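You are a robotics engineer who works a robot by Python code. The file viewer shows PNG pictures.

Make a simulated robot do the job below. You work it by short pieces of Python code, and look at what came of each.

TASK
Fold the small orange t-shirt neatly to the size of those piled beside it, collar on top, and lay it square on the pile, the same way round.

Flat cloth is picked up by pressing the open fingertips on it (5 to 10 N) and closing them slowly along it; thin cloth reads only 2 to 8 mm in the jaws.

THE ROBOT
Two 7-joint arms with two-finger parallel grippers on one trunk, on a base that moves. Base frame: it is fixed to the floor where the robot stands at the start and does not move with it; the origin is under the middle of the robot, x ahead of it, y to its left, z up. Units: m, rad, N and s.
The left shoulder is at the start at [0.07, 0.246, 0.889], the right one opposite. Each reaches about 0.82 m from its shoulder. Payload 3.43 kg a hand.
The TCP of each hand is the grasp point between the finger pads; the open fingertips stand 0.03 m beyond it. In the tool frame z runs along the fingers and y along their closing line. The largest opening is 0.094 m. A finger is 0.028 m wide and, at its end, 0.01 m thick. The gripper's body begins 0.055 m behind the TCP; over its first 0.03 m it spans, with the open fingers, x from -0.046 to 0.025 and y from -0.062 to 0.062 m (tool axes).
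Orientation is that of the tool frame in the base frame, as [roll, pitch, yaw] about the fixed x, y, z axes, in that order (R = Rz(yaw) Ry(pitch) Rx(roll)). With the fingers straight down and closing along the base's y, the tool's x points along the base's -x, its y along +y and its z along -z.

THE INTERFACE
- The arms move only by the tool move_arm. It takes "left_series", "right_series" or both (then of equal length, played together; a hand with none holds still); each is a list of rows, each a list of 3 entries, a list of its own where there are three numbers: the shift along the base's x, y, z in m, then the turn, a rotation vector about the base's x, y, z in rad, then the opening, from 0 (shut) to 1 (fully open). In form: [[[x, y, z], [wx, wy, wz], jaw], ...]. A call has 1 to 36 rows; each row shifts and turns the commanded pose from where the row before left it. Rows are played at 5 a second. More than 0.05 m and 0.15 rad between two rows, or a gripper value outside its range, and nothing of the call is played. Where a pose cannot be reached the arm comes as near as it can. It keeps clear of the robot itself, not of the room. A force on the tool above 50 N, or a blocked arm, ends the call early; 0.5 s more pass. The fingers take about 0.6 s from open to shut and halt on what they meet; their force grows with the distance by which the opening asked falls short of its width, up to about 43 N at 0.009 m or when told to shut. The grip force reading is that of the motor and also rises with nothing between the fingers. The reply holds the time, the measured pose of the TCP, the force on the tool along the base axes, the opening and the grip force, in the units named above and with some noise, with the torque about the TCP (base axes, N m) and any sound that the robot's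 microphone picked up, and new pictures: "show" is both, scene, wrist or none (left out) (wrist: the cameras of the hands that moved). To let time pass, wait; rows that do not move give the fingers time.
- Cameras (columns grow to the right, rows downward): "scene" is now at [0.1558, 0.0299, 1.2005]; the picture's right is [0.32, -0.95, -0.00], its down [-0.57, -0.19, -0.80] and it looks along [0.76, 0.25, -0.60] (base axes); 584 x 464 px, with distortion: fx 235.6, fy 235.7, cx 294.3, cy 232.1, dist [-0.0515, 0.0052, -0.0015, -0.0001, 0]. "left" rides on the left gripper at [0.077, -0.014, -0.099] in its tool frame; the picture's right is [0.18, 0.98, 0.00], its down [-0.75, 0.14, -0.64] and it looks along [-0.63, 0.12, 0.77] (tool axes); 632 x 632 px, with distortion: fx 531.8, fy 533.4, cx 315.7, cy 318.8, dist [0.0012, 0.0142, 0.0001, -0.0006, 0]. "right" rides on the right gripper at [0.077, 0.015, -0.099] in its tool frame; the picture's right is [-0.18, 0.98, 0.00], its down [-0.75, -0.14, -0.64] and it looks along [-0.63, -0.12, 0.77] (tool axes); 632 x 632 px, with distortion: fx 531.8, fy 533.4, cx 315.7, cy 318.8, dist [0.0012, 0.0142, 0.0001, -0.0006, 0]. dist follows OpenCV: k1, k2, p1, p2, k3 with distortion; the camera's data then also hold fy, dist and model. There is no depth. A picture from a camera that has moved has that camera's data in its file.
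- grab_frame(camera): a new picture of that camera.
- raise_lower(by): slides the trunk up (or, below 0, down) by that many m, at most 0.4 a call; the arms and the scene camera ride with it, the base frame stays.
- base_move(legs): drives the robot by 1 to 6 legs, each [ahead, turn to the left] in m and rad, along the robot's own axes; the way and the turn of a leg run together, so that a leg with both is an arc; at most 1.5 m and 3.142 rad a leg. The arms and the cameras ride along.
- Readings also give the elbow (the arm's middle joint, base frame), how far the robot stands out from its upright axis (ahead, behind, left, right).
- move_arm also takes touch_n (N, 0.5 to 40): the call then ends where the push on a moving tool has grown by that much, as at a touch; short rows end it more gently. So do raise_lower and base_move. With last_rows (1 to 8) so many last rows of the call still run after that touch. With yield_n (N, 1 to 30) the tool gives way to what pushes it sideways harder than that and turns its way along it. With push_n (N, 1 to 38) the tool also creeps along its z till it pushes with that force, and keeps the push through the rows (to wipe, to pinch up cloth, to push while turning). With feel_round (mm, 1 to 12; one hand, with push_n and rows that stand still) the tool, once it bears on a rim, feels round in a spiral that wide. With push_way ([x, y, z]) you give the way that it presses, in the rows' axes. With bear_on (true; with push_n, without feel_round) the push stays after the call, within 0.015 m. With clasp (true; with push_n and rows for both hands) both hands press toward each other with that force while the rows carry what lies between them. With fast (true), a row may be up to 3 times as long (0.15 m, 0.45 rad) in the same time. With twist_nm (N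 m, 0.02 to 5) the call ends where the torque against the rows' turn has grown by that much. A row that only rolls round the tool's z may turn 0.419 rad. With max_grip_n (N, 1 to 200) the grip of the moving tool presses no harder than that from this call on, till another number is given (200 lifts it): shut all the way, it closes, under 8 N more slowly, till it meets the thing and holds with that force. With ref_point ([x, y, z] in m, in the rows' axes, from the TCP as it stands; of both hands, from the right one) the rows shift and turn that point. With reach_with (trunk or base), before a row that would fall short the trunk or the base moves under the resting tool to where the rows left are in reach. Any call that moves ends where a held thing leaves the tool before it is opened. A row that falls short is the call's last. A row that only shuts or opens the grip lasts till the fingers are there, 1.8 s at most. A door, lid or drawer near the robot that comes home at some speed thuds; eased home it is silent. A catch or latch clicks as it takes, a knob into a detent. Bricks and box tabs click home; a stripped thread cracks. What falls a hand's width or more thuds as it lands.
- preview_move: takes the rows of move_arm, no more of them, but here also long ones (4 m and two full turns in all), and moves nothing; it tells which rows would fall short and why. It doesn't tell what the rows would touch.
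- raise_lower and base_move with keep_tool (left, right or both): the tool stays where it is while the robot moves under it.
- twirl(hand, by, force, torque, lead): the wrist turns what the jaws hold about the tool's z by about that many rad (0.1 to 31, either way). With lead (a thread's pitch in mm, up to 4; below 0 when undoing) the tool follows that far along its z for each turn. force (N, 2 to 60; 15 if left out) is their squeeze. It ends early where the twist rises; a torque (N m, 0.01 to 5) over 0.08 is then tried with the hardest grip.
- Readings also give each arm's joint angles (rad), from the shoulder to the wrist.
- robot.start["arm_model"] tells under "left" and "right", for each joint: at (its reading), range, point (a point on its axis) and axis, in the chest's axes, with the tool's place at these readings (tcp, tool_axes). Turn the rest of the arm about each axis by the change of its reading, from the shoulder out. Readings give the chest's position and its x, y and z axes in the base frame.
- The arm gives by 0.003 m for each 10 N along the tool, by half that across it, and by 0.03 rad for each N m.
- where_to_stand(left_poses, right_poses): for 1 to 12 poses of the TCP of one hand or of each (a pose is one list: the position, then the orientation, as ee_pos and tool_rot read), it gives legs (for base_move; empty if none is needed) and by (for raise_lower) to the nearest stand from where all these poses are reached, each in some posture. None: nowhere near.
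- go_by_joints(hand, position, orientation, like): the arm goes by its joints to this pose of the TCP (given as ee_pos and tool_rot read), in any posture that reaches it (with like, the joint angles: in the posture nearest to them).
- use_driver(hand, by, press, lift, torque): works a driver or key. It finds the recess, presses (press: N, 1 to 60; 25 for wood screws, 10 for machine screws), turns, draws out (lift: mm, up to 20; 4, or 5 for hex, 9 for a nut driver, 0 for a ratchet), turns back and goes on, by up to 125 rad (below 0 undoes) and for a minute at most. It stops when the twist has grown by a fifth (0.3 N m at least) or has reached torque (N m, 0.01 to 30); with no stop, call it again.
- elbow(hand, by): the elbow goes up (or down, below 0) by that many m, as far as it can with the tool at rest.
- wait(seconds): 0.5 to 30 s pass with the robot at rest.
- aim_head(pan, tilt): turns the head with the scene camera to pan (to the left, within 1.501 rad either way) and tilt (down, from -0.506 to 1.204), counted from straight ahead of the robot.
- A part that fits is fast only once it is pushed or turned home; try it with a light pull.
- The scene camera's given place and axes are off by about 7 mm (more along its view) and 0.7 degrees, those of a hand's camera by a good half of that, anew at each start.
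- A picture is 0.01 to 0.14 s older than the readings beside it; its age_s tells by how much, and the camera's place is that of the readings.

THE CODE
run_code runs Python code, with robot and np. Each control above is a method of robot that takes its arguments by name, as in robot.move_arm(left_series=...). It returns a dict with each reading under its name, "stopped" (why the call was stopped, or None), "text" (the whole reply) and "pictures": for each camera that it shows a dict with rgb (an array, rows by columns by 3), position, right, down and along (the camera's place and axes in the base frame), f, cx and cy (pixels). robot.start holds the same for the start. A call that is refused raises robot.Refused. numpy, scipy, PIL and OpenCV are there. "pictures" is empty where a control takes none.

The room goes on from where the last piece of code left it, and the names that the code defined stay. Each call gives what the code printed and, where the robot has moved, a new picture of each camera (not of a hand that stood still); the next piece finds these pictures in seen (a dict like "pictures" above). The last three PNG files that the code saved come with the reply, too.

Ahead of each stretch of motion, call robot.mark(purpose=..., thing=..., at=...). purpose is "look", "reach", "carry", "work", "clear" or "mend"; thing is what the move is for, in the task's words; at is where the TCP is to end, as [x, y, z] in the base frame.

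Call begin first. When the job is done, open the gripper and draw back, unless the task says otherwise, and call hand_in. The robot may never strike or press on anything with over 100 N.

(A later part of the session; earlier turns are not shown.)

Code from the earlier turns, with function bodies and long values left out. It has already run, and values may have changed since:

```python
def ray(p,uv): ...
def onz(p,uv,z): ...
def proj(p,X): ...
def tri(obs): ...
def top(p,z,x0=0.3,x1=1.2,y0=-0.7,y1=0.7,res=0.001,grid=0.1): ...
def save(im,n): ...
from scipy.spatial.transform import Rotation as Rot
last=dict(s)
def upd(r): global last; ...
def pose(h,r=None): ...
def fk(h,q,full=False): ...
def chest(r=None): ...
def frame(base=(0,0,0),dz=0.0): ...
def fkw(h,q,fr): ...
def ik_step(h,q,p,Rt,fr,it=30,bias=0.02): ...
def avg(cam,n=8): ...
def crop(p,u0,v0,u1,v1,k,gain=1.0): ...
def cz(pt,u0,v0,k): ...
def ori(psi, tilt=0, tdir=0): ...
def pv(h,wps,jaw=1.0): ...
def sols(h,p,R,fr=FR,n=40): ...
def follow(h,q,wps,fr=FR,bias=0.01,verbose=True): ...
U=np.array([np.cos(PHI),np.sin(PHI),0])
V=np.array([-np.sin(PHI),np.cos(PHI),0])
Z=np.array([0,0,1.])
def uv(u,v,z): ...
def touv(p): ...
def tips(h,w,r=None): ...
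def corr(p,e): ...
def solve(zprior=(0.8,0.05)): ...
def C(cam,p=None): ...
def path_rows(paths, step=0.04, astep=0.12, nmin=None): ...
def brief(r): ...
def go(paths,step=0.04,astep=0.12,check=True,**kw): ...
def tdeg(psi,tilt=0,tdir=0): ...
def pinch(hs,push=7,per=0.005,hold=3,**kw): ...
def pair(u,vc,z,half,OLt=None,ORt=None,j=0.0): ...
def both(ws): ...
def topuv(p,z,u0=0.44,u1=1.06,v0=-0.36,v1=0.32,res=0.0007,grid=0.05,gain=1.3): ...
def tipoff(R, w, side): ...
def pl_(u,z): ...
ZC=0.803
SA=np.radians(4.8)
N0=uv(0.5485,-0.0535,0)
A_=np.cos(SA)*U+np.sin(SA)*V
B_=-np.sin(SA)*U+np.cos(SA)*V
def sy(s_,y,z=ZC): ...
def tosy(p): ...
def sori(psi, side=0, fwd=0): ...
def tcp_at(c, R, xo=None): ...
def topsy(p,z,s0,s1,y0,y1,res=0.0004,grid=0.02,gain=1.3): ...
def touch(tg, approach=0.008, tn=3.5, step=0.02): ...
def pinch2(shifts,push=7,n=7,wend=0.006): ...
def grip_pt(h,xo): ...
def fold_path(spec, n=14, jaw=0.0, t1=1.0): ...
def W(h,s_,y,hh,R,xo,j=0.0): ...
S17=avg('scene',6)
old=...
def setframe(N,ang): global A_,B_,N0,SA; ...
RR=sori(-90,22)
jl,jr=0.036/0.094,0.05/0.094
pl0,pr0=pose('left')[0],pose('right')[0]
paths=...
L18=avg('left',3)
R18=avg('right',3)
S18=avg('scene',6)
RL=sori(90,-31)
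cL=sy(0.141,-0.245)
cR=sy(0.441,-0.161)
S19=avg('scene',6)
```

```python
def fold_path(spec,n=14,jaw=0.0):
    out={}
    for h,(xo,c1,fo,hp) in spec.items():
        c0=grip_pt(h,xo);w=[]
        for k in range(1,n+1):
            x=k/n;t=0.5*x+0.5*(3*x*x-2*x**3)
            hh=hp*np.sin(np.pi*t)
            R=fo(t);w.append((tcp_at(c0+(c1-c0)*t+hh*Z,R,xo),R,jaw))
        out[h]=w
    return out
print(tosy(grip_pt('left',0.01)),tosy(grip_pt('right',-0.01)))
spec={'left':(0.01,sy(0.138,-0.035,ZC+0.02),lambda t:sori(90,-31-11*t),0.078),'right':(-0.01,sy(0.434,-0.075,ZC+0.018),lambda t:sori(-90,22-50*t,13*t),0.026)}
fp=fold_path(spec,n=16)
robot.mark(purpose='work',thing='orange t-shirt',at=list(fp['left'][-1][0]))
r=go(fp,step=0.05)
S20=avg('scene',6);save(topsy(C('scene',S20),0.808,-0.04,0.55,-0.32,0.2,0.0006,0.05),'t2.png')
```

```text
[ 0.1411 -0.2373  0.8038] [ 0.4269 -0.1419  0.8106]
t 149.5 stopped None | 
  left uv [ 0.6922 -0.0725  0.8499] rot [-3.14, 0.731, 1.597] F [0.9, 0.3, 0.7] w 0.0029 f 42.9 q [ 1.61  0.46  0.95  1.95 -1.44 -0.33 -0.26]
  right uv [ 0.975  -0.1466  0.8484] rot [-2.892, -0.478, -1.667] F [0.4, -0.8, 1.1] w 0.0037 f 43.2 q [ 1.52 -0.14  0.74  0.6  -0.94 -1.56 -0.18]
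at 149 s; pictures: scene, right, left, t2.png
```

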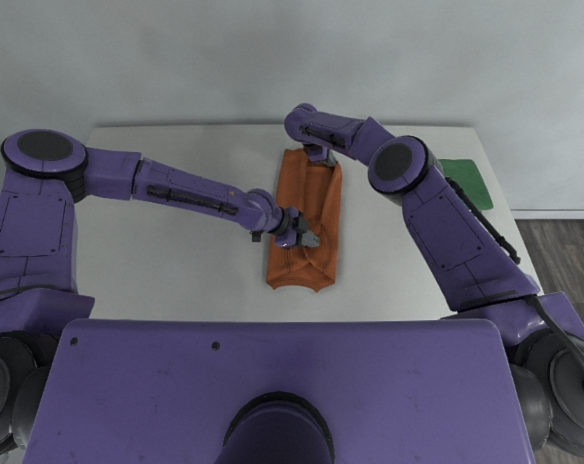

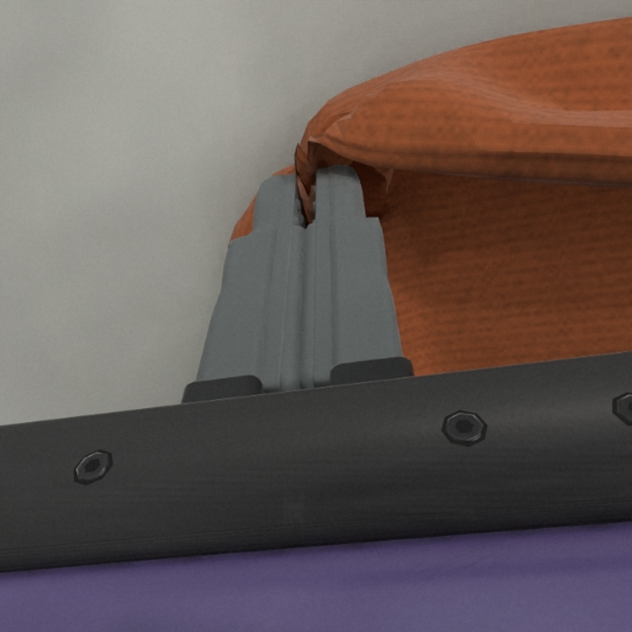

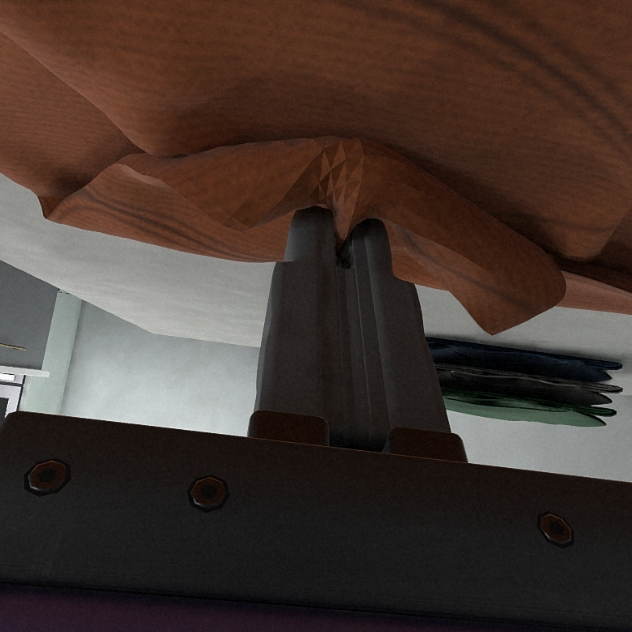

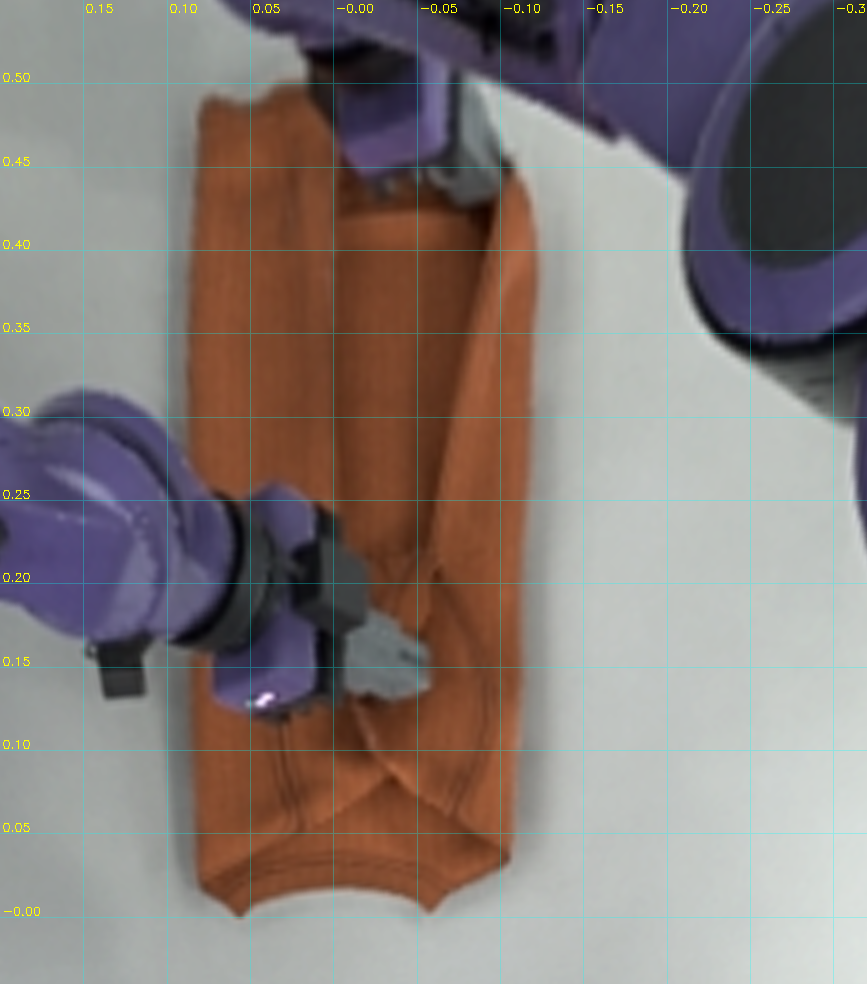

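```python
paths={'left':[W('left',0.138,-0.018,0.016,sori(90,-44),0.01)],'right':[W('right',0.436,-0.05,0.013,sori(-90,-32,17),-0.01)]}
robot.mark(purpose='work',thing='orange t-shirt',at=list(paths['left'][-1][0]))
r=go(paths,step=0.006)
S21=avg('scene',6);save(topsy(C('scene',S21),0.808,-0.04,0.55,-0.32,0.2,0.0006,0.05),'t2.png')
```

```text
t 151.4 stopped None | 
  left uv [ 0.6951 -0.0543  0.8488] rot [3.138, 0.766, 1.586] F [0.5, 0.1, 0.7] w 0.0029 f 42.9 q [ 1.55  0.55  0.98  1.96 -1.34 -0.34 -0.44]
  right uv [ 0.9776 -0.1202  0.8456] rot [-2.793, -0.534, -1.731] F [0.6, -0.8, 0.9] w 0.0037 f 42.9 q [ 1.3  -0.37  0.72  0.13 -0.99 -1.64 -0.24]
at 151 s; pictures: scene, right, left, t2.png
```

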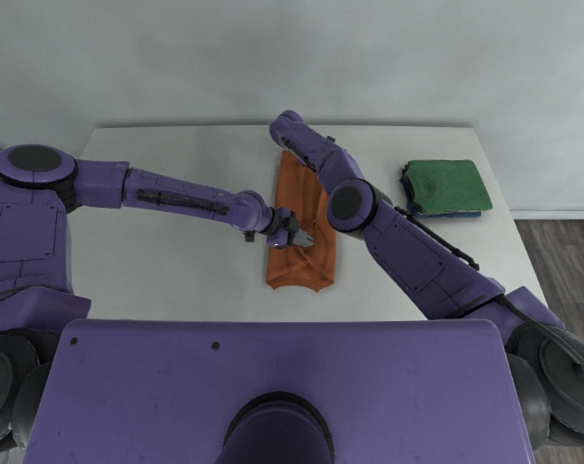

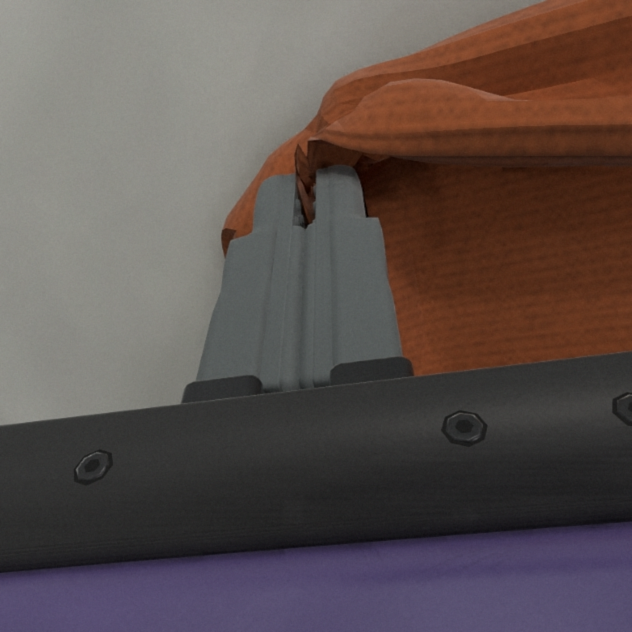

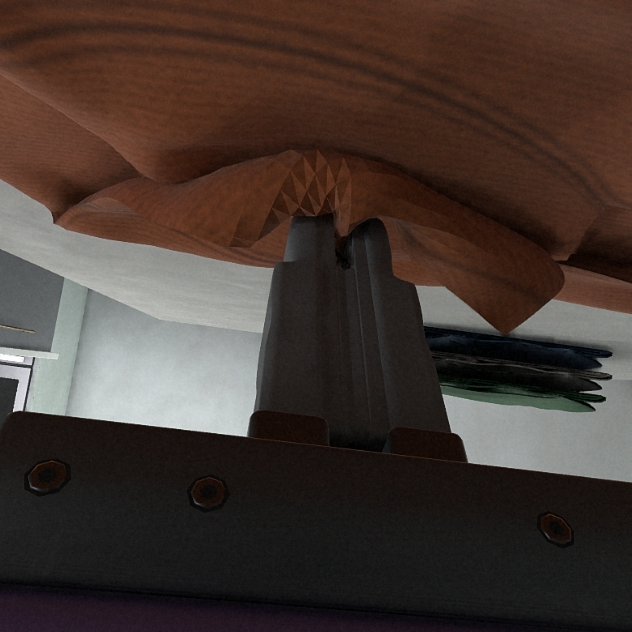

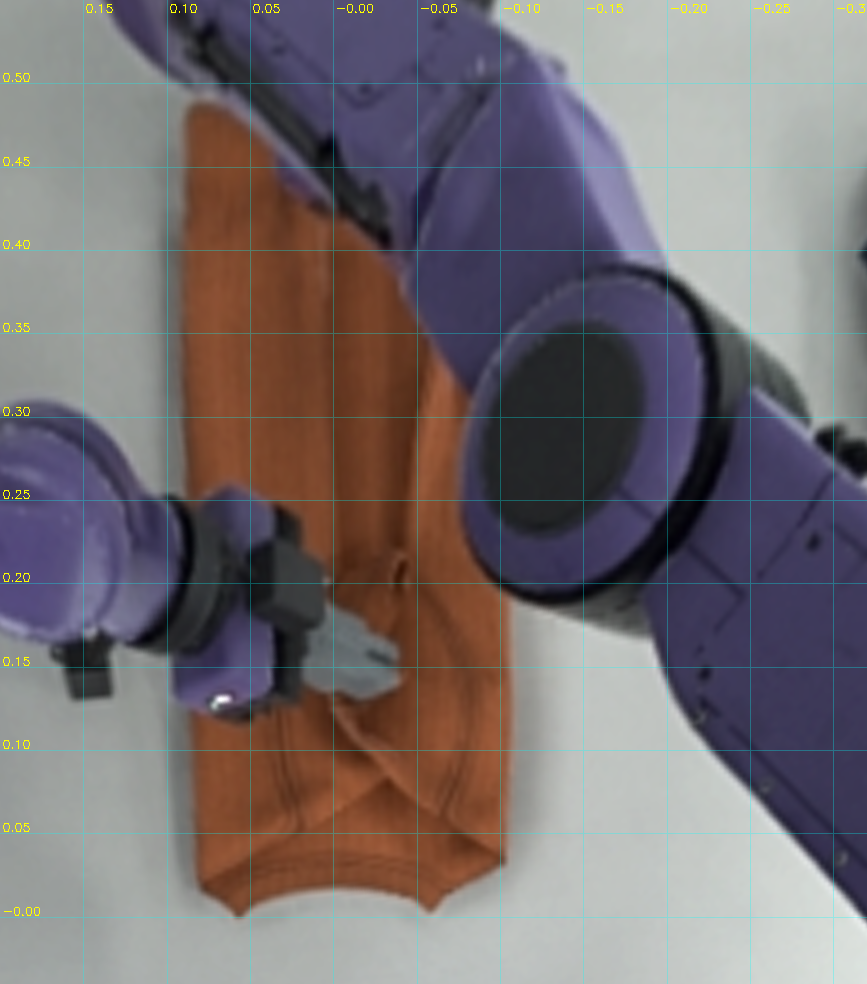

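```python
print(tosy(onz(C('right'),[(335,85),(420,52),(545,2)],0.812)))
paths={'left':[W('left',0.138,-0.013,0.015,sori(90,-44),0.01,0.25),W('left',0.136,0.045,0.013,sori(90,-38),0.01,0.28),W('left',0.14,0.065,0.05,sori(90,-30),0.01,0.3),W('left',0.27,0.11,0.085,sori(90,-18,5),0.01,0.38)],
       'right':[W('right',0.434,-0.048,0.012,sori(-90,-27,17),-0.01,0.25),W('right',0.432,-0.022,0.011,sori(-90,-12,17),-0.01,0.28),W('right',0.428,-0.025,0.05,sori(-90,-2,15),-0.01,0.3),W('right',0.42,-0.11,0.085,sori(-90,12,12),-0.01,0.38)]}
robot.mark(purpose='clear',thing='orange t-shirt',at=list(paths['left'][-1][0]))
r=go(paths,step=[0.002,0.011,0.016,0.035])
S22=avg('scene',6);save(topsy(C('scene',S22),0.808,-0.04,0.55,-0.2,0.2,0.0006,0.05),'t2.png')
```

```text
[[ 0.4264 -0.0966  0.812 ]
 [ 0.4025 -0.0986  0.812 ]
 [ 0.3728 -0.1013  0.812 ]]
t 155.6 stopped None | 
  left uv [0.834  0.0478 0.9192] rot [3.054, 0.318, 1.567] F [0.6, -0.3, 1.0] w 0.0359 f 0.0 q [ 1.85  0.56  0.99  1.74 -0.98 -0.94 -0.46]
  right uv [ 0.9605 -0.1982  0.9148] rot [-2.925, 0.204, -1.51] F [0.6, 1.3, -0.2] w 0.0367 f 0.0 q [ 1.79  0.55  0.96  1.33 -0.96 -1.   -0.59]
at 156 s; pictures: scene, right, left, t2.png
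```

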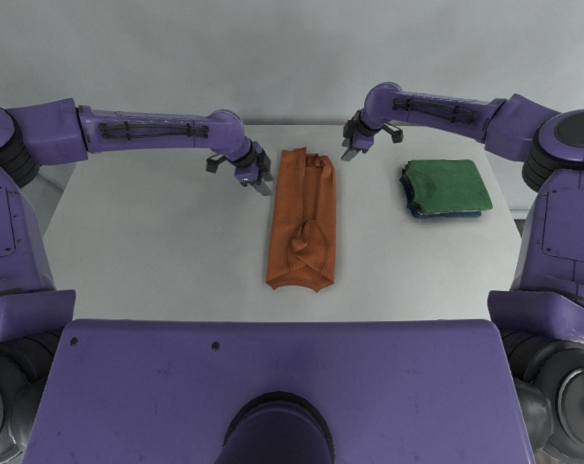

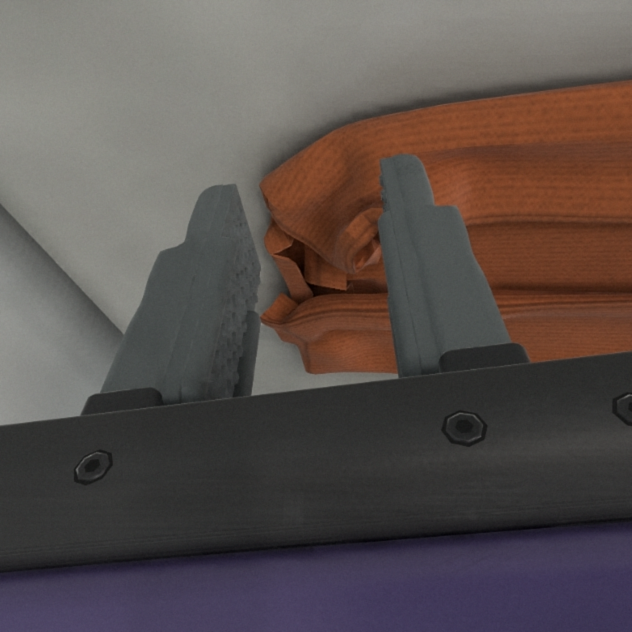

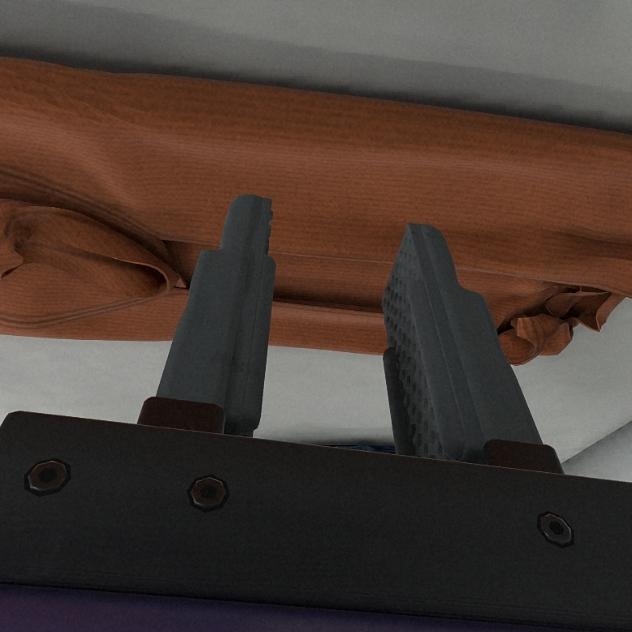

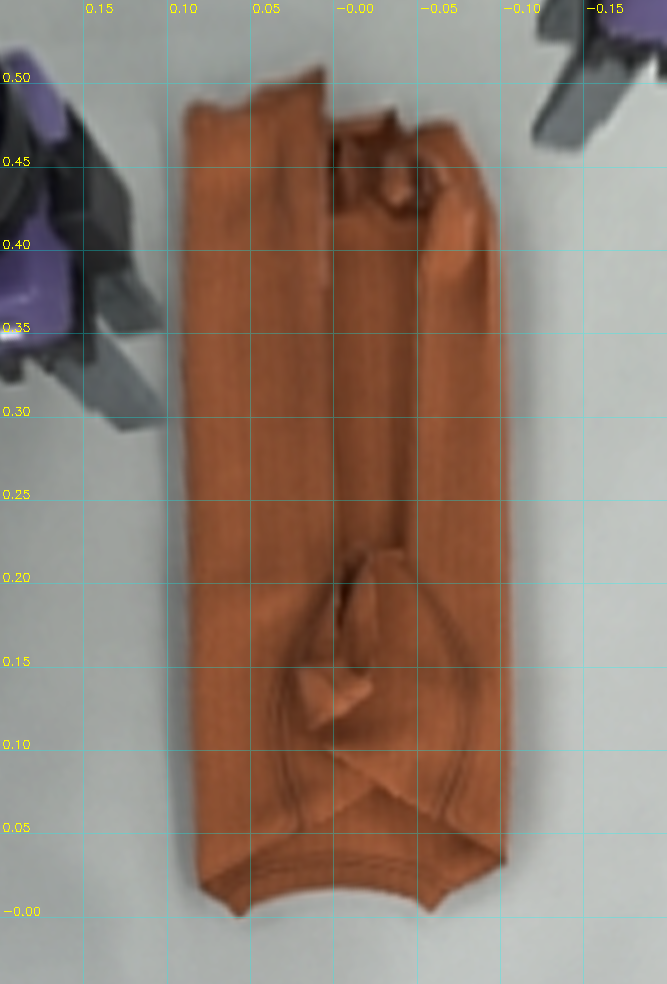

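```python
L22=avg('left',4);R22=avg('right',4);S22=avg('scene',10)
save(crop(L22,0,160,220,360,5,2.4),'c0.png');save(crop(R22,240,110,480,390,4,1.6),'c1.png')
save(np.hstack([crop(S22,275,210,345,280,10,1.5),crop(S22,275,140,345,210,10,1.5)]),'c2.png')
```

```text
at 156 s; pictures: c0.png, c1.png, c2.png
```

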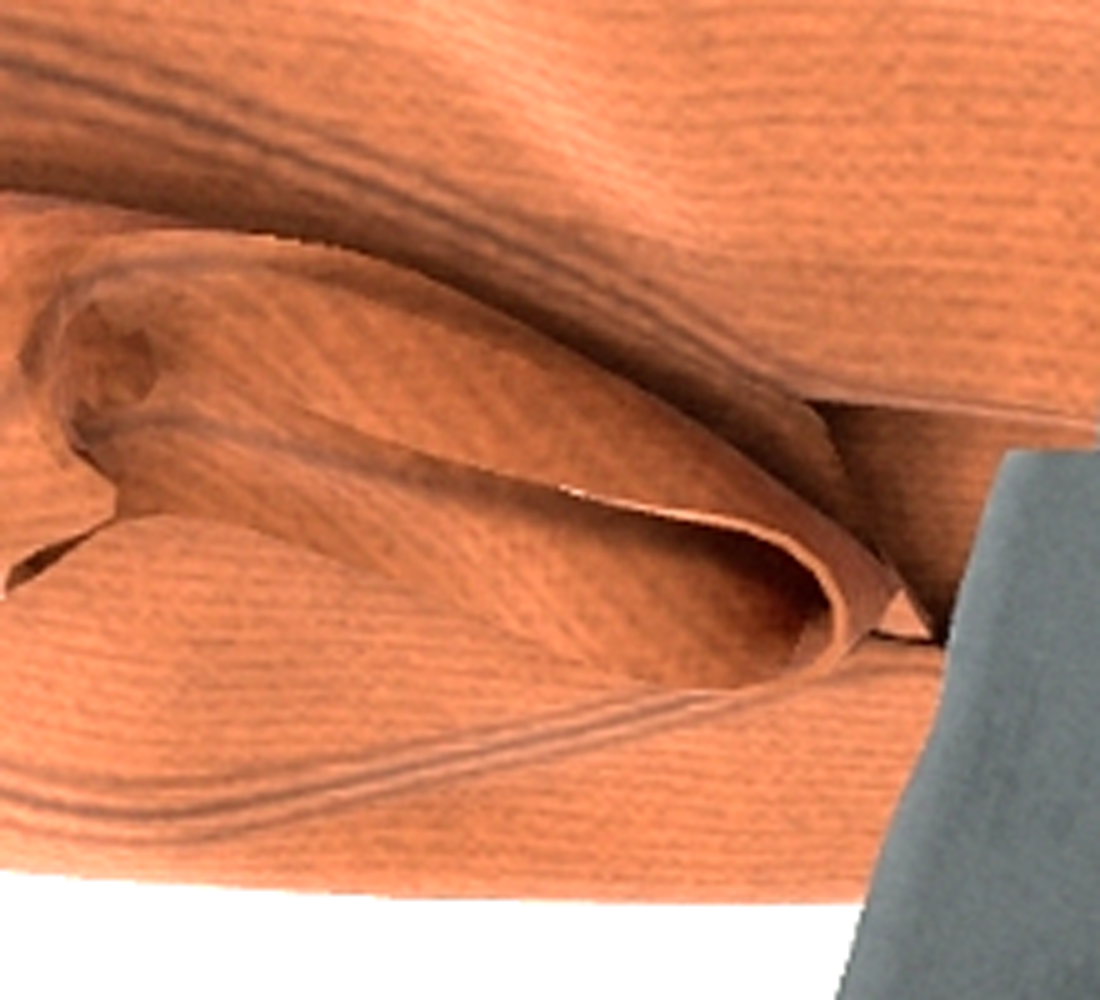

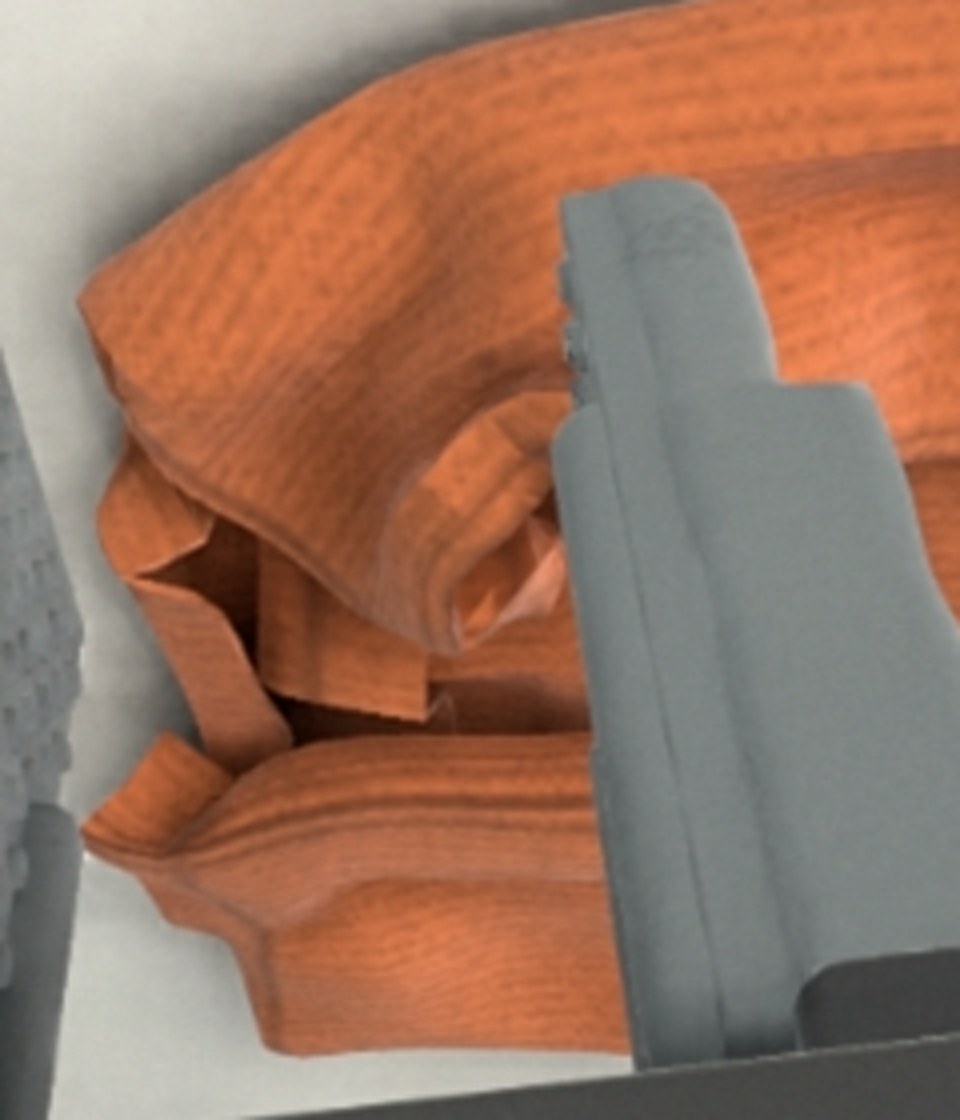

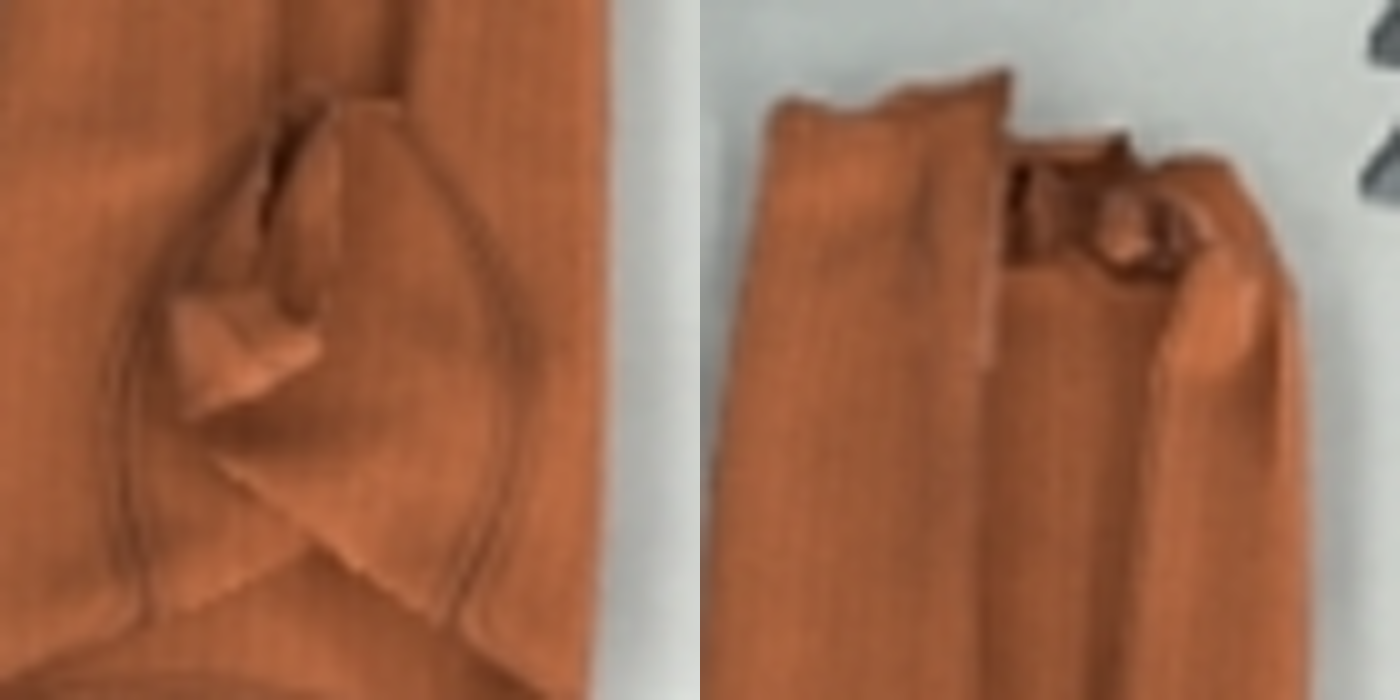

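```python
Lc,Rc,Sc=C('left',L22),C('right',R22),C('scene',S22)
def T3(nm,*o):
    X,e=tri(list(o));print(nm,tosy(X),e)
T3('cuff low',(Lc,cz((835,615),0,160,5)),(Sc,cz((332,105),275,210,10)))
T3('tip',(Lc,cz((10,590),0,160,5)),(Sc,cz((320,345),275,210,10)))
T3('tip2',(Lc,cz((115,510),0,160,5)),(Sc,cz((320,345),275,210,10)))
T3('lump',(Rc,cz((455,648),240,110,4)),(Sc,cz((425,205),275,140,10)))
T3('lump2',(Rc,cz((455,648),240,110,4)),(Lc,(533,320)))
T3('lump3',(Rc,cz((455,648),240,110,4)),(Lc,(545,352)))
T3('hem R corner',(Rc,cz((80,300),240,110,4)),(Sc,cz((520,155),275,140,10)))
T3('left flap corner',(Rc,cz((82,835),240,110,4)),(Sc,cz((310,70),275,140,10)))
T3('hem L corner',(Rc,cz((275,1050),240,110,4)),(Sc,cz((78,100),275,140,10)))
T3('base hem pt',(Rc,cz((128,578),240,110,4)),(Sc,cz((425,132),275,140,10)))
save(crop(L22,480,240,632,390,6,2.4),'c0.png')
```

```text
cuff low [ 0.2102 -0.0207  0.8218] [array([-0.2, -0.1]), array([ 0., -0.])]
tip [ 0.132  -0.0223  0.8256] [array([-0.2, -0.1]), array([ 0., -0.])]
tip2 [ 0.1376 -0.0232  0.8136] [array([-1.9, -1.4]), array([ 0.2, -0.3])]
lump [ 0.4309 -0.0365  0.8322] [array([-0.,  0.]), array([0., 0.])]
lump2 [ 0.4283 -0.0305  0.8229] [array([ 9.4, -6.3]), array([9. , 3.3])]
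lump3 [ 0.4309 -0.0401  0.8365] [array([-2.3,  1.7]), array([-2.1, -0.8])]
hem R corner [ 0.4729 -0.0699  0.8117] [array([-2.1,  2.1]), array([0.1, 0.4])]
left flap corner [0.4887 0.0058 0.8293] [array([-0.3,  0.3]), array([0. , 0.1])]
hem L corner [0.4804 0.0858 0.8146] [array([-0.8,  0.7]), array([0. , 0.2])]
base hem pt [ 0.4732 -0.0356  0.8205] [array([-0.2,  0.2]), array([0., 0.])]
at 156 s; pictures: c0.png
```

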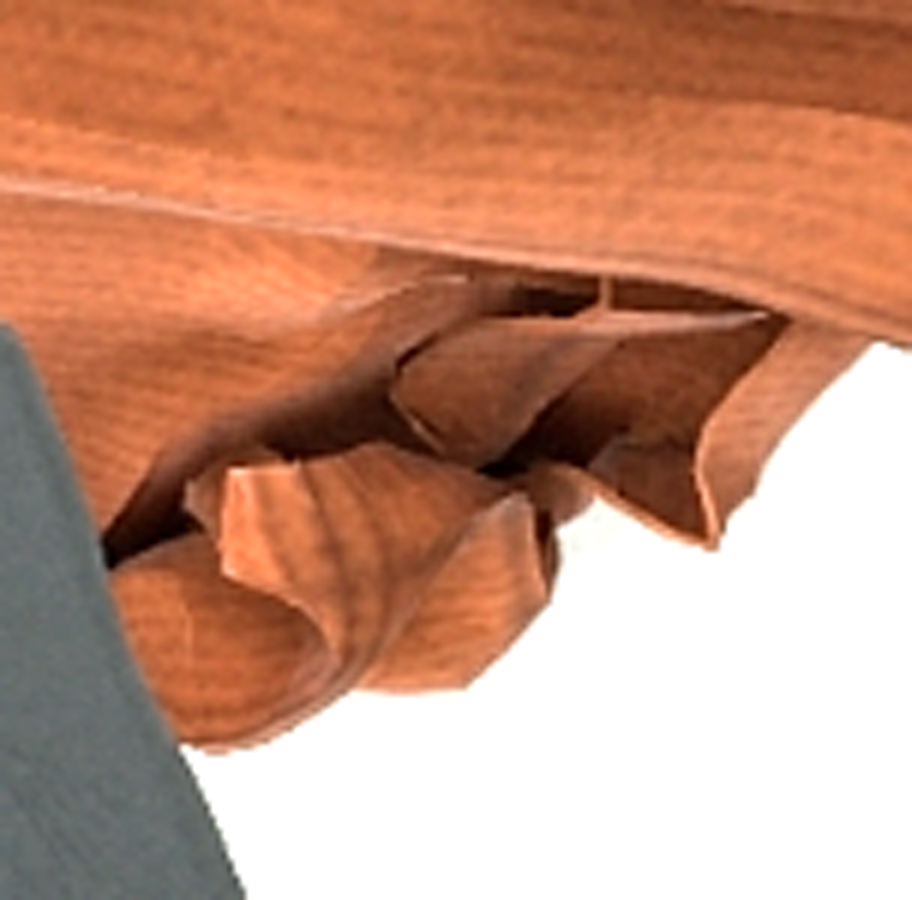

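```python
RP=sori(-90,3,8);RB=sori(90,0,0)
jc=0.09
paths={'left':[W('left',0.17,0.0,0.07,sori(90,-5,0),0.0,0.15),W('left',0.138,-0.048,0.04,RB,0.0,jc),W('left',0.138,-0.048,0.014,RB,0.0,jc)],
       'right':[W('right',0.423,-0.07,0.065,sori(-90,6,10),0.0,0.15),W('right',0.425,-0.052,0.04,RP,0.0,jc),W('right',0.425,-0.052,0.02,RP,0.0,jc)]}
robot.mark(purpose='work',thing='orange t-shirt',at=list(paths['right'][-1][0]))
go(paths,step=[0.04,0.025,0.01])
p,R=pose('right')
go({'right':[(p-0.022*Z,R,jc)]},step=0.003,touch_n=5,check=False)
paths={'left':[W('left',0.138,0.0,0.0135,RB,0.0,jc),W('left',0.14,0.062,0.011,RB,0.0,jc),W('left',0.14,0.075,0.05,sori(90,-5),0.0,0.15)]}
robot.mark(purpose='work',thing='orange t-shirt',at=list(paths['left'][-1][0]))
r=go(paths,step=[0.01,0.01,0.018])
S23=avg('scene',6);save(topsy(C('scene',S23),0.808,-0.04,0.55,-0.2,0.2,0.0006,0.05),'t2.png')
```

```text
t 159.0 stopped None | 
  left uv [ 0.6902 -0.0954  0.8466] rot [3.138, -0.002, 1.588] F [-0.1, 0.0, 0.6] w 0.008 f 0.1 q [ 1.87 -0.14  0.89  1.69 -1.02 -0.99  0.22]
  right uv [ 0.9716 -0.1274  0.8524] rot [-3.005, 0.058, -1.541] F [0.4, 0.8, 1.2] w 0.0079 f 0.0 q [ 1.62  0.18  0.92  0.96 -0.88 -1.12 -0.5 ]
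t 161.2 stopped stopped in row 8 (right hand): the force on the tool changed by as much as was asked; the commanded pose now lies on the row's line, as far along as the tool got | 
  left uv [ 0.69   -0.0954  0.847 ] rot [3.138, -0.002, 1.588] F [0.2, -0.2, 0.7] w 0.008 f 0.0 q [ 1.87 -0.14  0.89  1.69 -1.02 -0.99  0.22]
  right uv [ 0.9717 -0.1272  0.8387] rot [-3.004, 0.056, -1.543] F [-0.3, 0.4, 3.6] w 0.0079 f 0.1 q [ 1.59  0.17  0.91  0.93 -0.88 -1.09 -0.52]
t 164.8 stopped None | 
  left uv [0.7041 0.0291 0.8828] rot [-3.14, 0.086, 1.588] F [0.5, 0.0, 0.2] w 0.0137 f 0.0 q [ 2.04  0.3   0.78  2.06 -1.14 -0.86  0.04]
  right uv [ 0.9716 -0.1274  0.8387] rot [-3.005, 0.056, -1.543] F [0.2, 0.6, 3.5] w 0.0079 f 0.9 q [ 1.59  0.17  0.91  0.93 -0.88 -1.09 -0.52]
at 165 s; pictures: scene, right, left, t2.png
```

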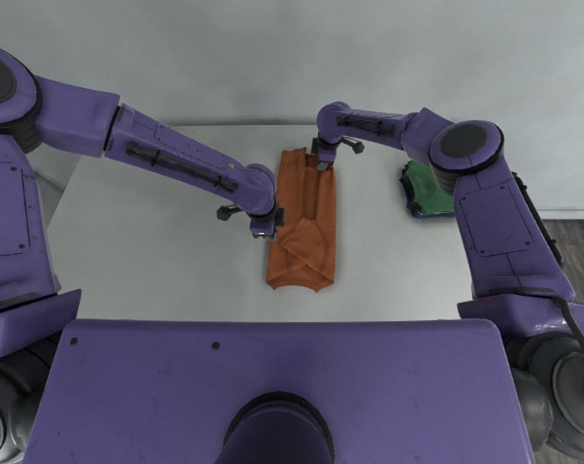

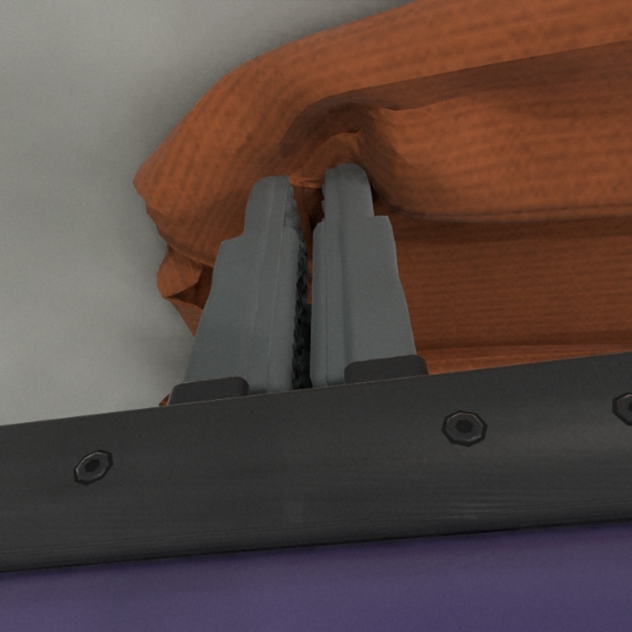

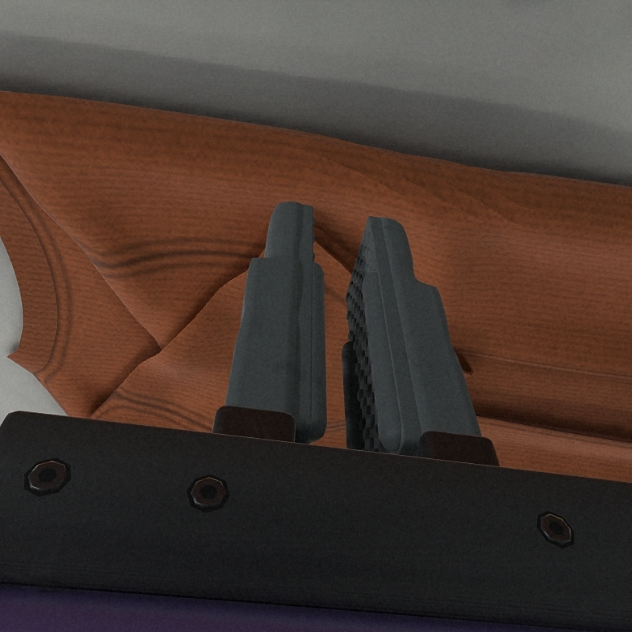

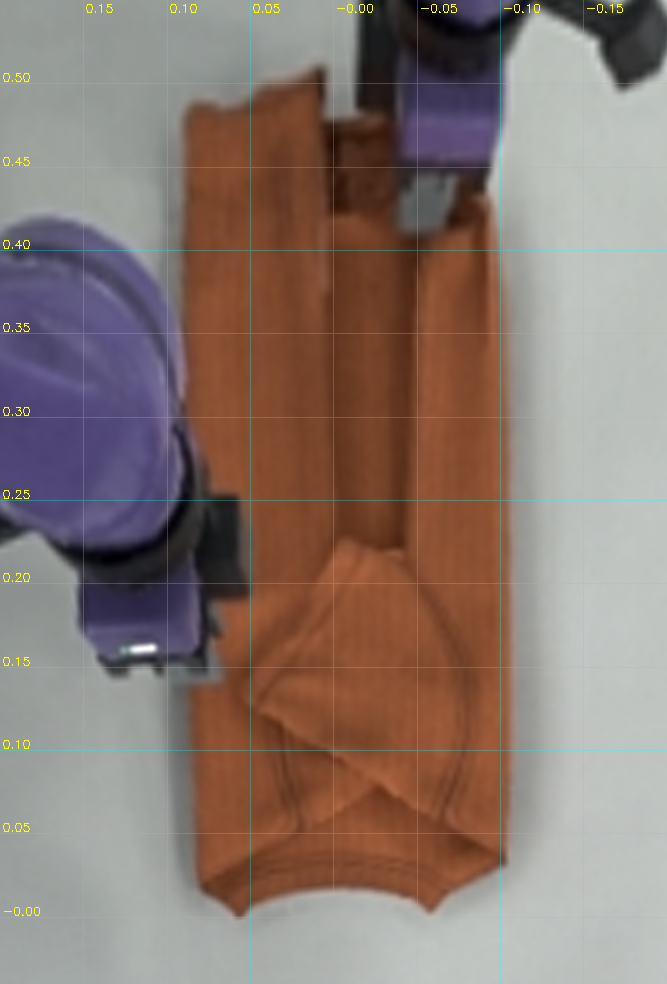

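```python
def side_ori(h,tilt,roll,az):
    # fingers point inward (az: turned toward +a), tilt from vertical; roll 0: camera outside/below, 90: camera toward +a, 180: above
    sg=1 if h=='left' else -1
    R=sori(90*sg,-sg*tilt)
    R=Rot.from_rotvec(Z*np.radians(az)*sg)*R
    return R*Rot.from_rotvec([0,0,sg*np.radians(roll)])
for h in('left','right'):
    for ro in (0,90,180):
        R=side_ori(h,45,ro,15);print(h,ro,'z',R.apply([0,0,1])@np.stack([A_,B_,Z],1),'x',R.apply([1,0,0])@np.stack([A_,B_,Z],1))
from scipy.interpolate import PchipInterpolator as PI
def hem_path(h,s0,y0,s1,n=30,t0=0,t1=1,hp=0.148):
    sg=1 if h=='left' else -1
    T=[0,0.25,0.5,0.75,1]
    fs=PI(T,[s0,s0-0.07,0.255,0.16,s1]);fh=PI(T,[0,0.085,hp,0.10,0.03]);fr=PI(T,[0,55,92,128,180]);ft=PI(T,[42,48,53,57,60]);fa=PI(T,[15,8,0,-8,-15]);fy=PI(T,[0,0.002,0.004,0.006,0.008])
    out=[]
    for k in range(1,n+1):
        x=k/n;t=t0+(t1-t0)*(0.6*x+0.4*(3*x*x-2*x**3))
        R=side_ori(h,float(ft(t)),float(fr(t)),float(fa(t)))
        out.append((tcp_at(sy(float(fs(t)),y0-sg*float(fy(t)),0.806+float(fh(t))),R,0.01),R,0.0))
    return out
bx=last['robot x, y, heading'];FRn=frame(bx,0.3)
for h,y0 in(('left',0.08),('right',-0.085)):
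    R=side_ori(h,42,0,15)
    w=[('pre',tcp_at(sy(0.435,y0,0.85),R,0.01),R),('pin',tcp_at(sy(0.435,y0,0.806),R,0.01),R)]+[(str(i),p,R) for i,(p,R,_) in enumerate(hem_path(h,0.42,y0,0.085,n=10))]
    follow(h,last[h+'_joint angles'],w,FRn)
    print(pv(h,[(p,R) for _,p,R in w],0.0))
```

```text
left 0 z [ 0.183  -0.683  -0.7071] x [-0.183   0.683  -0.7071]
left 90 z [ 0.183  -0.683  -0.7071] x [0.9659 0.2588 0.    ]
left 180 z [ 0.183  -0.683  -0.7071] x [ 0.183  -0.683   0.7071]
right 0 z [ 0.183   0.683  -0.7071] x [-0.183  -0.683  -0.7071]
right 90 z [ 0.183   0.683  -0.7071] x [ 0.9659 -0.2588 -0.    ]
right 180 z [ 0.183   0.683  -0.7071] x [0.183  0.683  0.7071]
l pre      [ 1.39  0.3   1.36  0.86 -0.55 -0.98 -0.95] el [0.66 0.37 1.13] err 0.000 marg 0.53
l pin      [ 1.3   0.22  1.38  0.71 -0.54 -0.98 -1.05] el [0.65 0.35 1.1 ] err 0.000 marg 0.62
l 0        [ 1.34  0.42  1.39  1.07 -0.65 -0.89 -1.27] el [0.64 0.4  1.12] err 0.000 marg 0.68
l 1        [ 1.34  0.54  1.46  1.28 -0.72 -0.9  -1.56] el [0.62 0.43 1.12] err 0.000 marg 0.85
l 2        [ 1.33  0.67  1.53  1.47 -0.76 -0.94 -1.85] el [0.6  0.46 1.12] err 0.000 marg 0.98
l 3        [ 1.31  0.8   1.61  1.68 -0.78 -0.98 -2.1 ] el [0.58 0.49 1.13] err 0.000 marg 0.83
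l 4        [ 1.25  0.91  1.69  1.85 -0.77 -1.01 -2.39] el [0.55 0.51 1.12] err 0.000 marg 0.61
l 5        [ 1.12  0.99  1.74  1.96 -0.78 -1.01 -2.75] el [0.52 0.52 1.11] err 0.000 marg 0.25
l 6        [ 0.7   0.98  2.08  2.02 -0.9  -1.14 -2.98] el [0.49 0.52 1.06] err 0.020 marg 0.02
l 7        [ 0.12  0.67  2.55  2.05 -1.07 -1.64 -2.98] el [0.41 0.45 0.95] err 0.083 marg 0.02
l 8        [-0.09  0.48  2.55  2.11 -1.12 -1.95 -2.98] el [0.37 0.4  0.92] err 0.166 marg 0.02
l 9        [-0.31  0.06  2.55  2.19 -0.63 -2.84 -2.98] el [0.32 0.27 0.9 ] err 0.221 marg 0.02
left hand would fall short: row 10, 11, 12 (row 10: joint 3, 7 at its end (1 is at the shoulder); short by 0.026 m and 0.227 rad; another posture of the arm reaches the last pose; with reach_with the robot looks for a place from which the rows are in reach)
r pre      [ 1.46  0.69  1.26  1.22 -0.61 -0.8  -0.91] el [ 0.7  -0.34  1.15] err 0.000 marg 0.64
r pin      [ 1.36  0.64  1.29  1.12 -0.59 -0.78 -1.01] el [ 0.7  -0.33  1.12] err 0.000 marg 1.04
r 0        [ 1.38  0.78  1.32  1.37 -0.7  -0.74 -1.24] el [ 0.68 -0.37  1.13] err 0.000 marg 1.08
r 1        [ 1.37  0.89  1.4   1.53 -0.76 -0.78 -1.54] el [ 0.66 -0.39  1.14] err 0.000 marg 0.98
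r 2        [ 1.34  1.01  1.48  1.7  -0.79 -0.82 -1.85] el [ 0.64 -0.42  1.14] err 0.000 marg 0.81
r 3        [ 1.32  1.14  1.56  1.89 -0.78 -0.87 -2.13] el [ 0.61 -0.44  1.15] err 0.000 marg 0.63
r 4        [ 1.27  1.25  1.62  2.04 -0.74 -0.89 -2.45] el [ 0.59 -0.46  1.15] err 0.000 marg 0.47
r 5        [ 1.16  1.33  1.64  2.14 -0.72 -0.85 -2.88] el [ 0.57 -0.47  1.15] err 0.000 marg 0.13
r 6        [ 0.36  1.29  2.35  2.19 -0.85 -0.97 -2.98] el [ 0.53 -0.48  1.1 ] err 0.058 marg 0.02
r 7        [-0.07  1.16  2.55  2.23 -0.98 -1.13 -2.98] el [ 0.49 -0.47  1.05] err 0.179 marg 0.02
r 8        [-0.22  1.09  2.55  2.26 -1.08 -1.22 -2.98] el [ 0.46 -0.46  1.04] err 0.285 marg 0.02
r 9        [-0.32  1.    2.55  2.28 -1.18 -1.33 -2.98] el [ 0.44 -0.45  1.02] err 0.359 marg 0.02
right hand would fall short: row 9, 10, 11, 12 (row 9: joint 3, 7 at its end (1 is at the shoulder); short by 0.004 m and 0.017 rad; another posture of the arm reaches the last pose; with reach_with the robot looks for a place from which the rows are in reach)
at 165 s; pictures: scene
```

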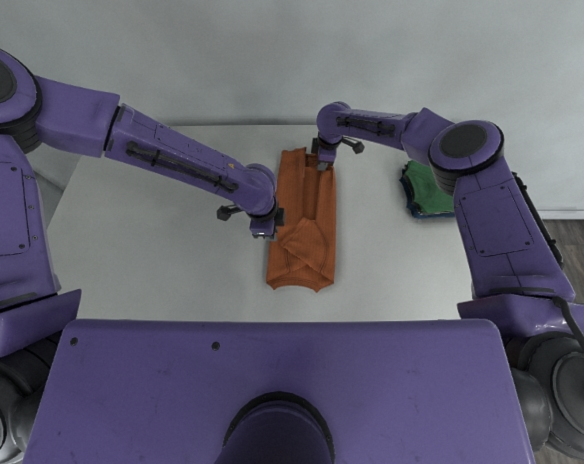

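```python
def hem_path(h,s0,y0,s1,n=30,t0=0,t1=1,hp=0.148):
    sg=1 if h=='left' else -1
    T=[0,0.25,0.5,0.75,1]
    fs=PI(T,[s0,s0-0.07,0.255,0.16,s1]);fh=PI(T,[0,0.085,hp,0.10,0.028]);fr=PI(T,[0,55,92,128,180]);ft=PI(T,[52,54,54,51,48]);fa=PI(T,[14,8,0,-8,-14]);fy=PI(T,[0,0.002,0.004,0.005,0.006])
    out=[]
    for k in range(1,n+1):
        x=k/n;t=t0+(t1-t0)*(0.7*x+0.3*(3*x*x-2*x**3))
        R=side_ori(h,float(ft(t)),float(fr(t))-180,float(fa(t)))
        out.append((tcp_at(sy(float(fs(t)),y0-sg*float(fy(t)),0.806+float(fh(t))),R,-0.01),R,0.0))
    return out
APP={}
for h,y0 in(('left',0.076),('right',-0.081)):
    sg=1 if h=='left' else -1
    R=side_ori(h,52,-180,14);p0,R0=pose(h)
    s_a=(0.25,0.35) if h=='left' else (0.42,0.425)
    R1_=side_ori(h,18,-45,14);R2_=side_ori(h,38,-120,14)
    APP[h]=[(p0+0.035*Z,R0,0.12),(tcp_at(sy(s_a[0],y0+sg*0.01,0.885),R1_,0),R1_,0.2),(tcp_at(sy(s_a[1],y0+sg*0.02,0.88),R2_,0),R2_,0.3),(tcp_at(sy(0.435,y0+sg*0.005,0.85),R,-0.01),R,0.383)]
    w=[('app',p,Q) for p,Q,_ in APP[h]]+[('pin',tcp_at(sy(0.435,y0,0.806),R,-0.01),R)]+[(str(i),p,R) for i,(p,R,_) in enumerate(hem_path(h,0.42,y0,0.085,n=10))]
    follow(h,last[h+'_joint angles'],w,FRn)
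    print(pv(h,[(p,R) for _,p,R in w],0.0))
```

```text
l app      [ 2.14  0.32  0.82  2.14 -1.07 -0.9   0.07] el [0.62 0.38 1.32] err 0.000 marg 0.38
l app      [ 2.08  0.38  0.73  1.85 -0.87 -0.68  0.55] el [0.63 0.4  1.3 ] err 0.000 marg 0.40
l app      [ 1.84  0.47  0.8   1.47 -0.29 -0.62  1.05] el [0.63 0.42 1.23] err 0.000 marg 0.69
l app      [ 1.52  0.25  0.92  0.84  0.24 -0.91  1.7 ] el [0.66 0.36 1.15] err 0.000 marg 0.65
l pin      [ 1.39  0.17  0.94  0.65  0.26 -0.96  1.65] el [0.66 0.34 1.11] err 0.000 marg 0.57
l 0        [ 1.51  0.37  0.97  1.05  0.13 -0.78  1.3 ] el [0.65 0.39 1.15] err 0.000 marg 0.63
l 1        [ 1.58  0.49  1.01  1.27  0.   -0.74  1.  ] el [0.64 0.42 1.17] err 0.000 marg 0.80
l 2        [ 1.64  0.61  1.05  1.47 -0.13 -0.72  0.75] el [0.62 0.45 1.19] err 0.000 marg 0.92
l 3        [ 1.71  0.73  1.07  1.68 -0.25 -0.73  0.57] el [0.6  0.48 1.2 ] err 0.000 marg 0.83
l 4        [ 1.73  0.85  1.1   1.85 -0.36 -0.76  0.38] el [0.57 0.5  1.21] err 0.000 marg 0.67
l 5        [ 1.68  0.92  1.12  1.97 -0.49 -0.76  0.13] el [0.56 0.51 1.19] err 0.000 marg 0.55
l 6        [ 1.6   0.97  1.13  2.05 -0.63 -0.75 -0.13] el [0.54 0.52 1.18] err 0.000 marg 0.46
l 7        [ 1.5   1.    1.15  2.1  -0.76 -0.74 -0.44] el [0.54 0.53 1.16] err 0.000 marg 0.42
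l 8        [ 1.4   1.    1.17  2.11 -0.87 -0.74 -0.77] el [0.53 0.53 1.14] err 0.000 marg 0.40
l 9        [ 1.3   1.    1.19  2.11 -0.97 -0.73 -1.09] el [0.53 0.52 1.13] err 0.000 marg 0.40
every row is in reach
r app      [ 1.73  0.25  0.89  1.13 -0.9  -1.1  -0.43] el [ 0.73 -0.23  1.21] err 0.000 marg 0.61
r app      [ 1.85  0.47  0.83  1.27 -0.6  -0.99  0.27] el [ 0.72 -0.29  1.24] err 0.000 marg 0.67
r app      [ 1.82  0.63  0.77  1.32 -0.2  -0.73  0.99] el [ 0.7  -0.34  1.22] err 0.000 marg 0.88
r app      [ 1.65  0.61  0.82  1.2   0.25 -0.72  1.57] el [ 0.71 -0.33  1.18] err 0.000 marg 1.01
r pin      [ 1.51  0.56  0.87  1.08  0.28 -0.73  1.5 ] el [ 0.71 -0.31  1.15] err 0.000 marg 0.96
r 0        [ 1.6   0.71  0.89  1.35  0.13 -0.63  1.19] el [ 0.7  -0.35  1.17] err 0.000 marg 1.00
r 1        [ 1.67  0.83  0.92  1.52 -0.02 -0.61  0.93] el [ 0.68 -0.38  1.19] err 0.000 marg 0.99
r 2        [ 1.74  0.94  0.93  1.7  -0.18 -0.62  0.72] el [ 0.66 -0.41  1.2 ] err 0.000 marg 0.81
r 3        [ 1.84  1.06  0.92  1.88 -0.33 -0.65  0.58] el [ 0.63 -0.43  1.21] err 0.000 marg 0.63
r 4        [ 1.88  1.18  0.94  2.04 -0.46 -0.71  0.4 ] el [ 0.6  -0.45  1.21] err 0.000 marg 0.47
r 5        [ 1.83  1.25  0.94  2.15 -0.57 -0.72  0.15] el [ 0.59 -0.46  1.2 ] err 0.000 marg 0.37
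r 6        [ 1.74  1.29  0.94  2.22 -0.7  -0.69 -0.14] el [ 0.58 -0.47  1.19] err 0.000 marg 0.29
r 7        [ 1.65  1.3   0.94  2.26 -0.82 -0.66 -0.48] el [ 0.57 -0.47  1.18] err 0.000 marg 0.26
r 8        [ 1.54  1.29  0.95  2.26 -0.92 -0.62 -0.84] el [ 0.58 -0.47  1.17] err 0.000 marg 0.25
r 9        [ 1.45  1.26  0.96  2.25 -1.   -0.58 -1.17] el [ 0.58 -0.47  1.16] err 0.000 marg 0.25
every row is in reach
at 165 s; pictures: scene
```

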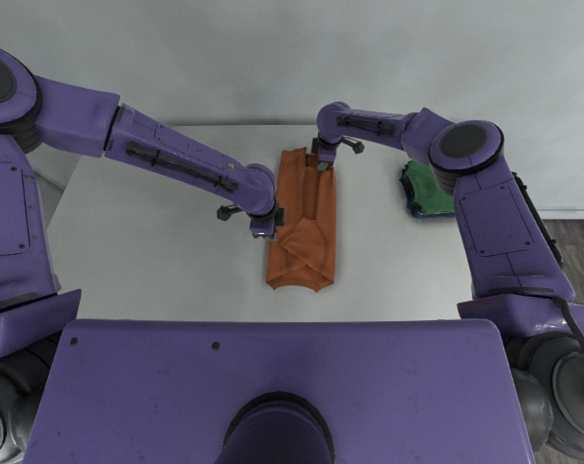

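```python
robot.mark(purpose='reach',thing='orange t-shirt',at=list(APP['left'][-1][0]))
r=go(APP,step=[0.018,0.04,0.04,0.04],astep=0.145)
L24=avg('left',3);R24=avg('right',3);S24=avg('scene',6)
save(np.hstack([topsy(C('left',L24),0.81,0.33,0.55,-0.02,0.18,gain=2.2),topsy(C('right',R24),0.81,0.33,0.55,-0.18,0.02)]),'t1.png')
save(topsy(C('scene',S24),0.808,-0.04,0.55,-0.2,0.2,0.0006,0.05),'t2.png')
```

```text
t 171.1 stopped None | 
  left uv [0.9963 0.0191 0.8786] rot [3.133, -0.904, -1.299] F [0.9, 0.2, 0.1] w 0.0347 f 0.0 q [ 1.47  0.18  0.89  0.66  0.31 -1.03  1.73]
  right uv [ 0.9769 -0.1755  0.8771] rot [3.138, -0.911, 1.353] F [-0.1, 0.6, -0.1] w 0.0349 f 0.1 q [ 1.6   0.55  0.83  1.08  0.29 -0.78  1.59]
at 171 s; pictures: scene, right, left, t1.png, t2.png
```

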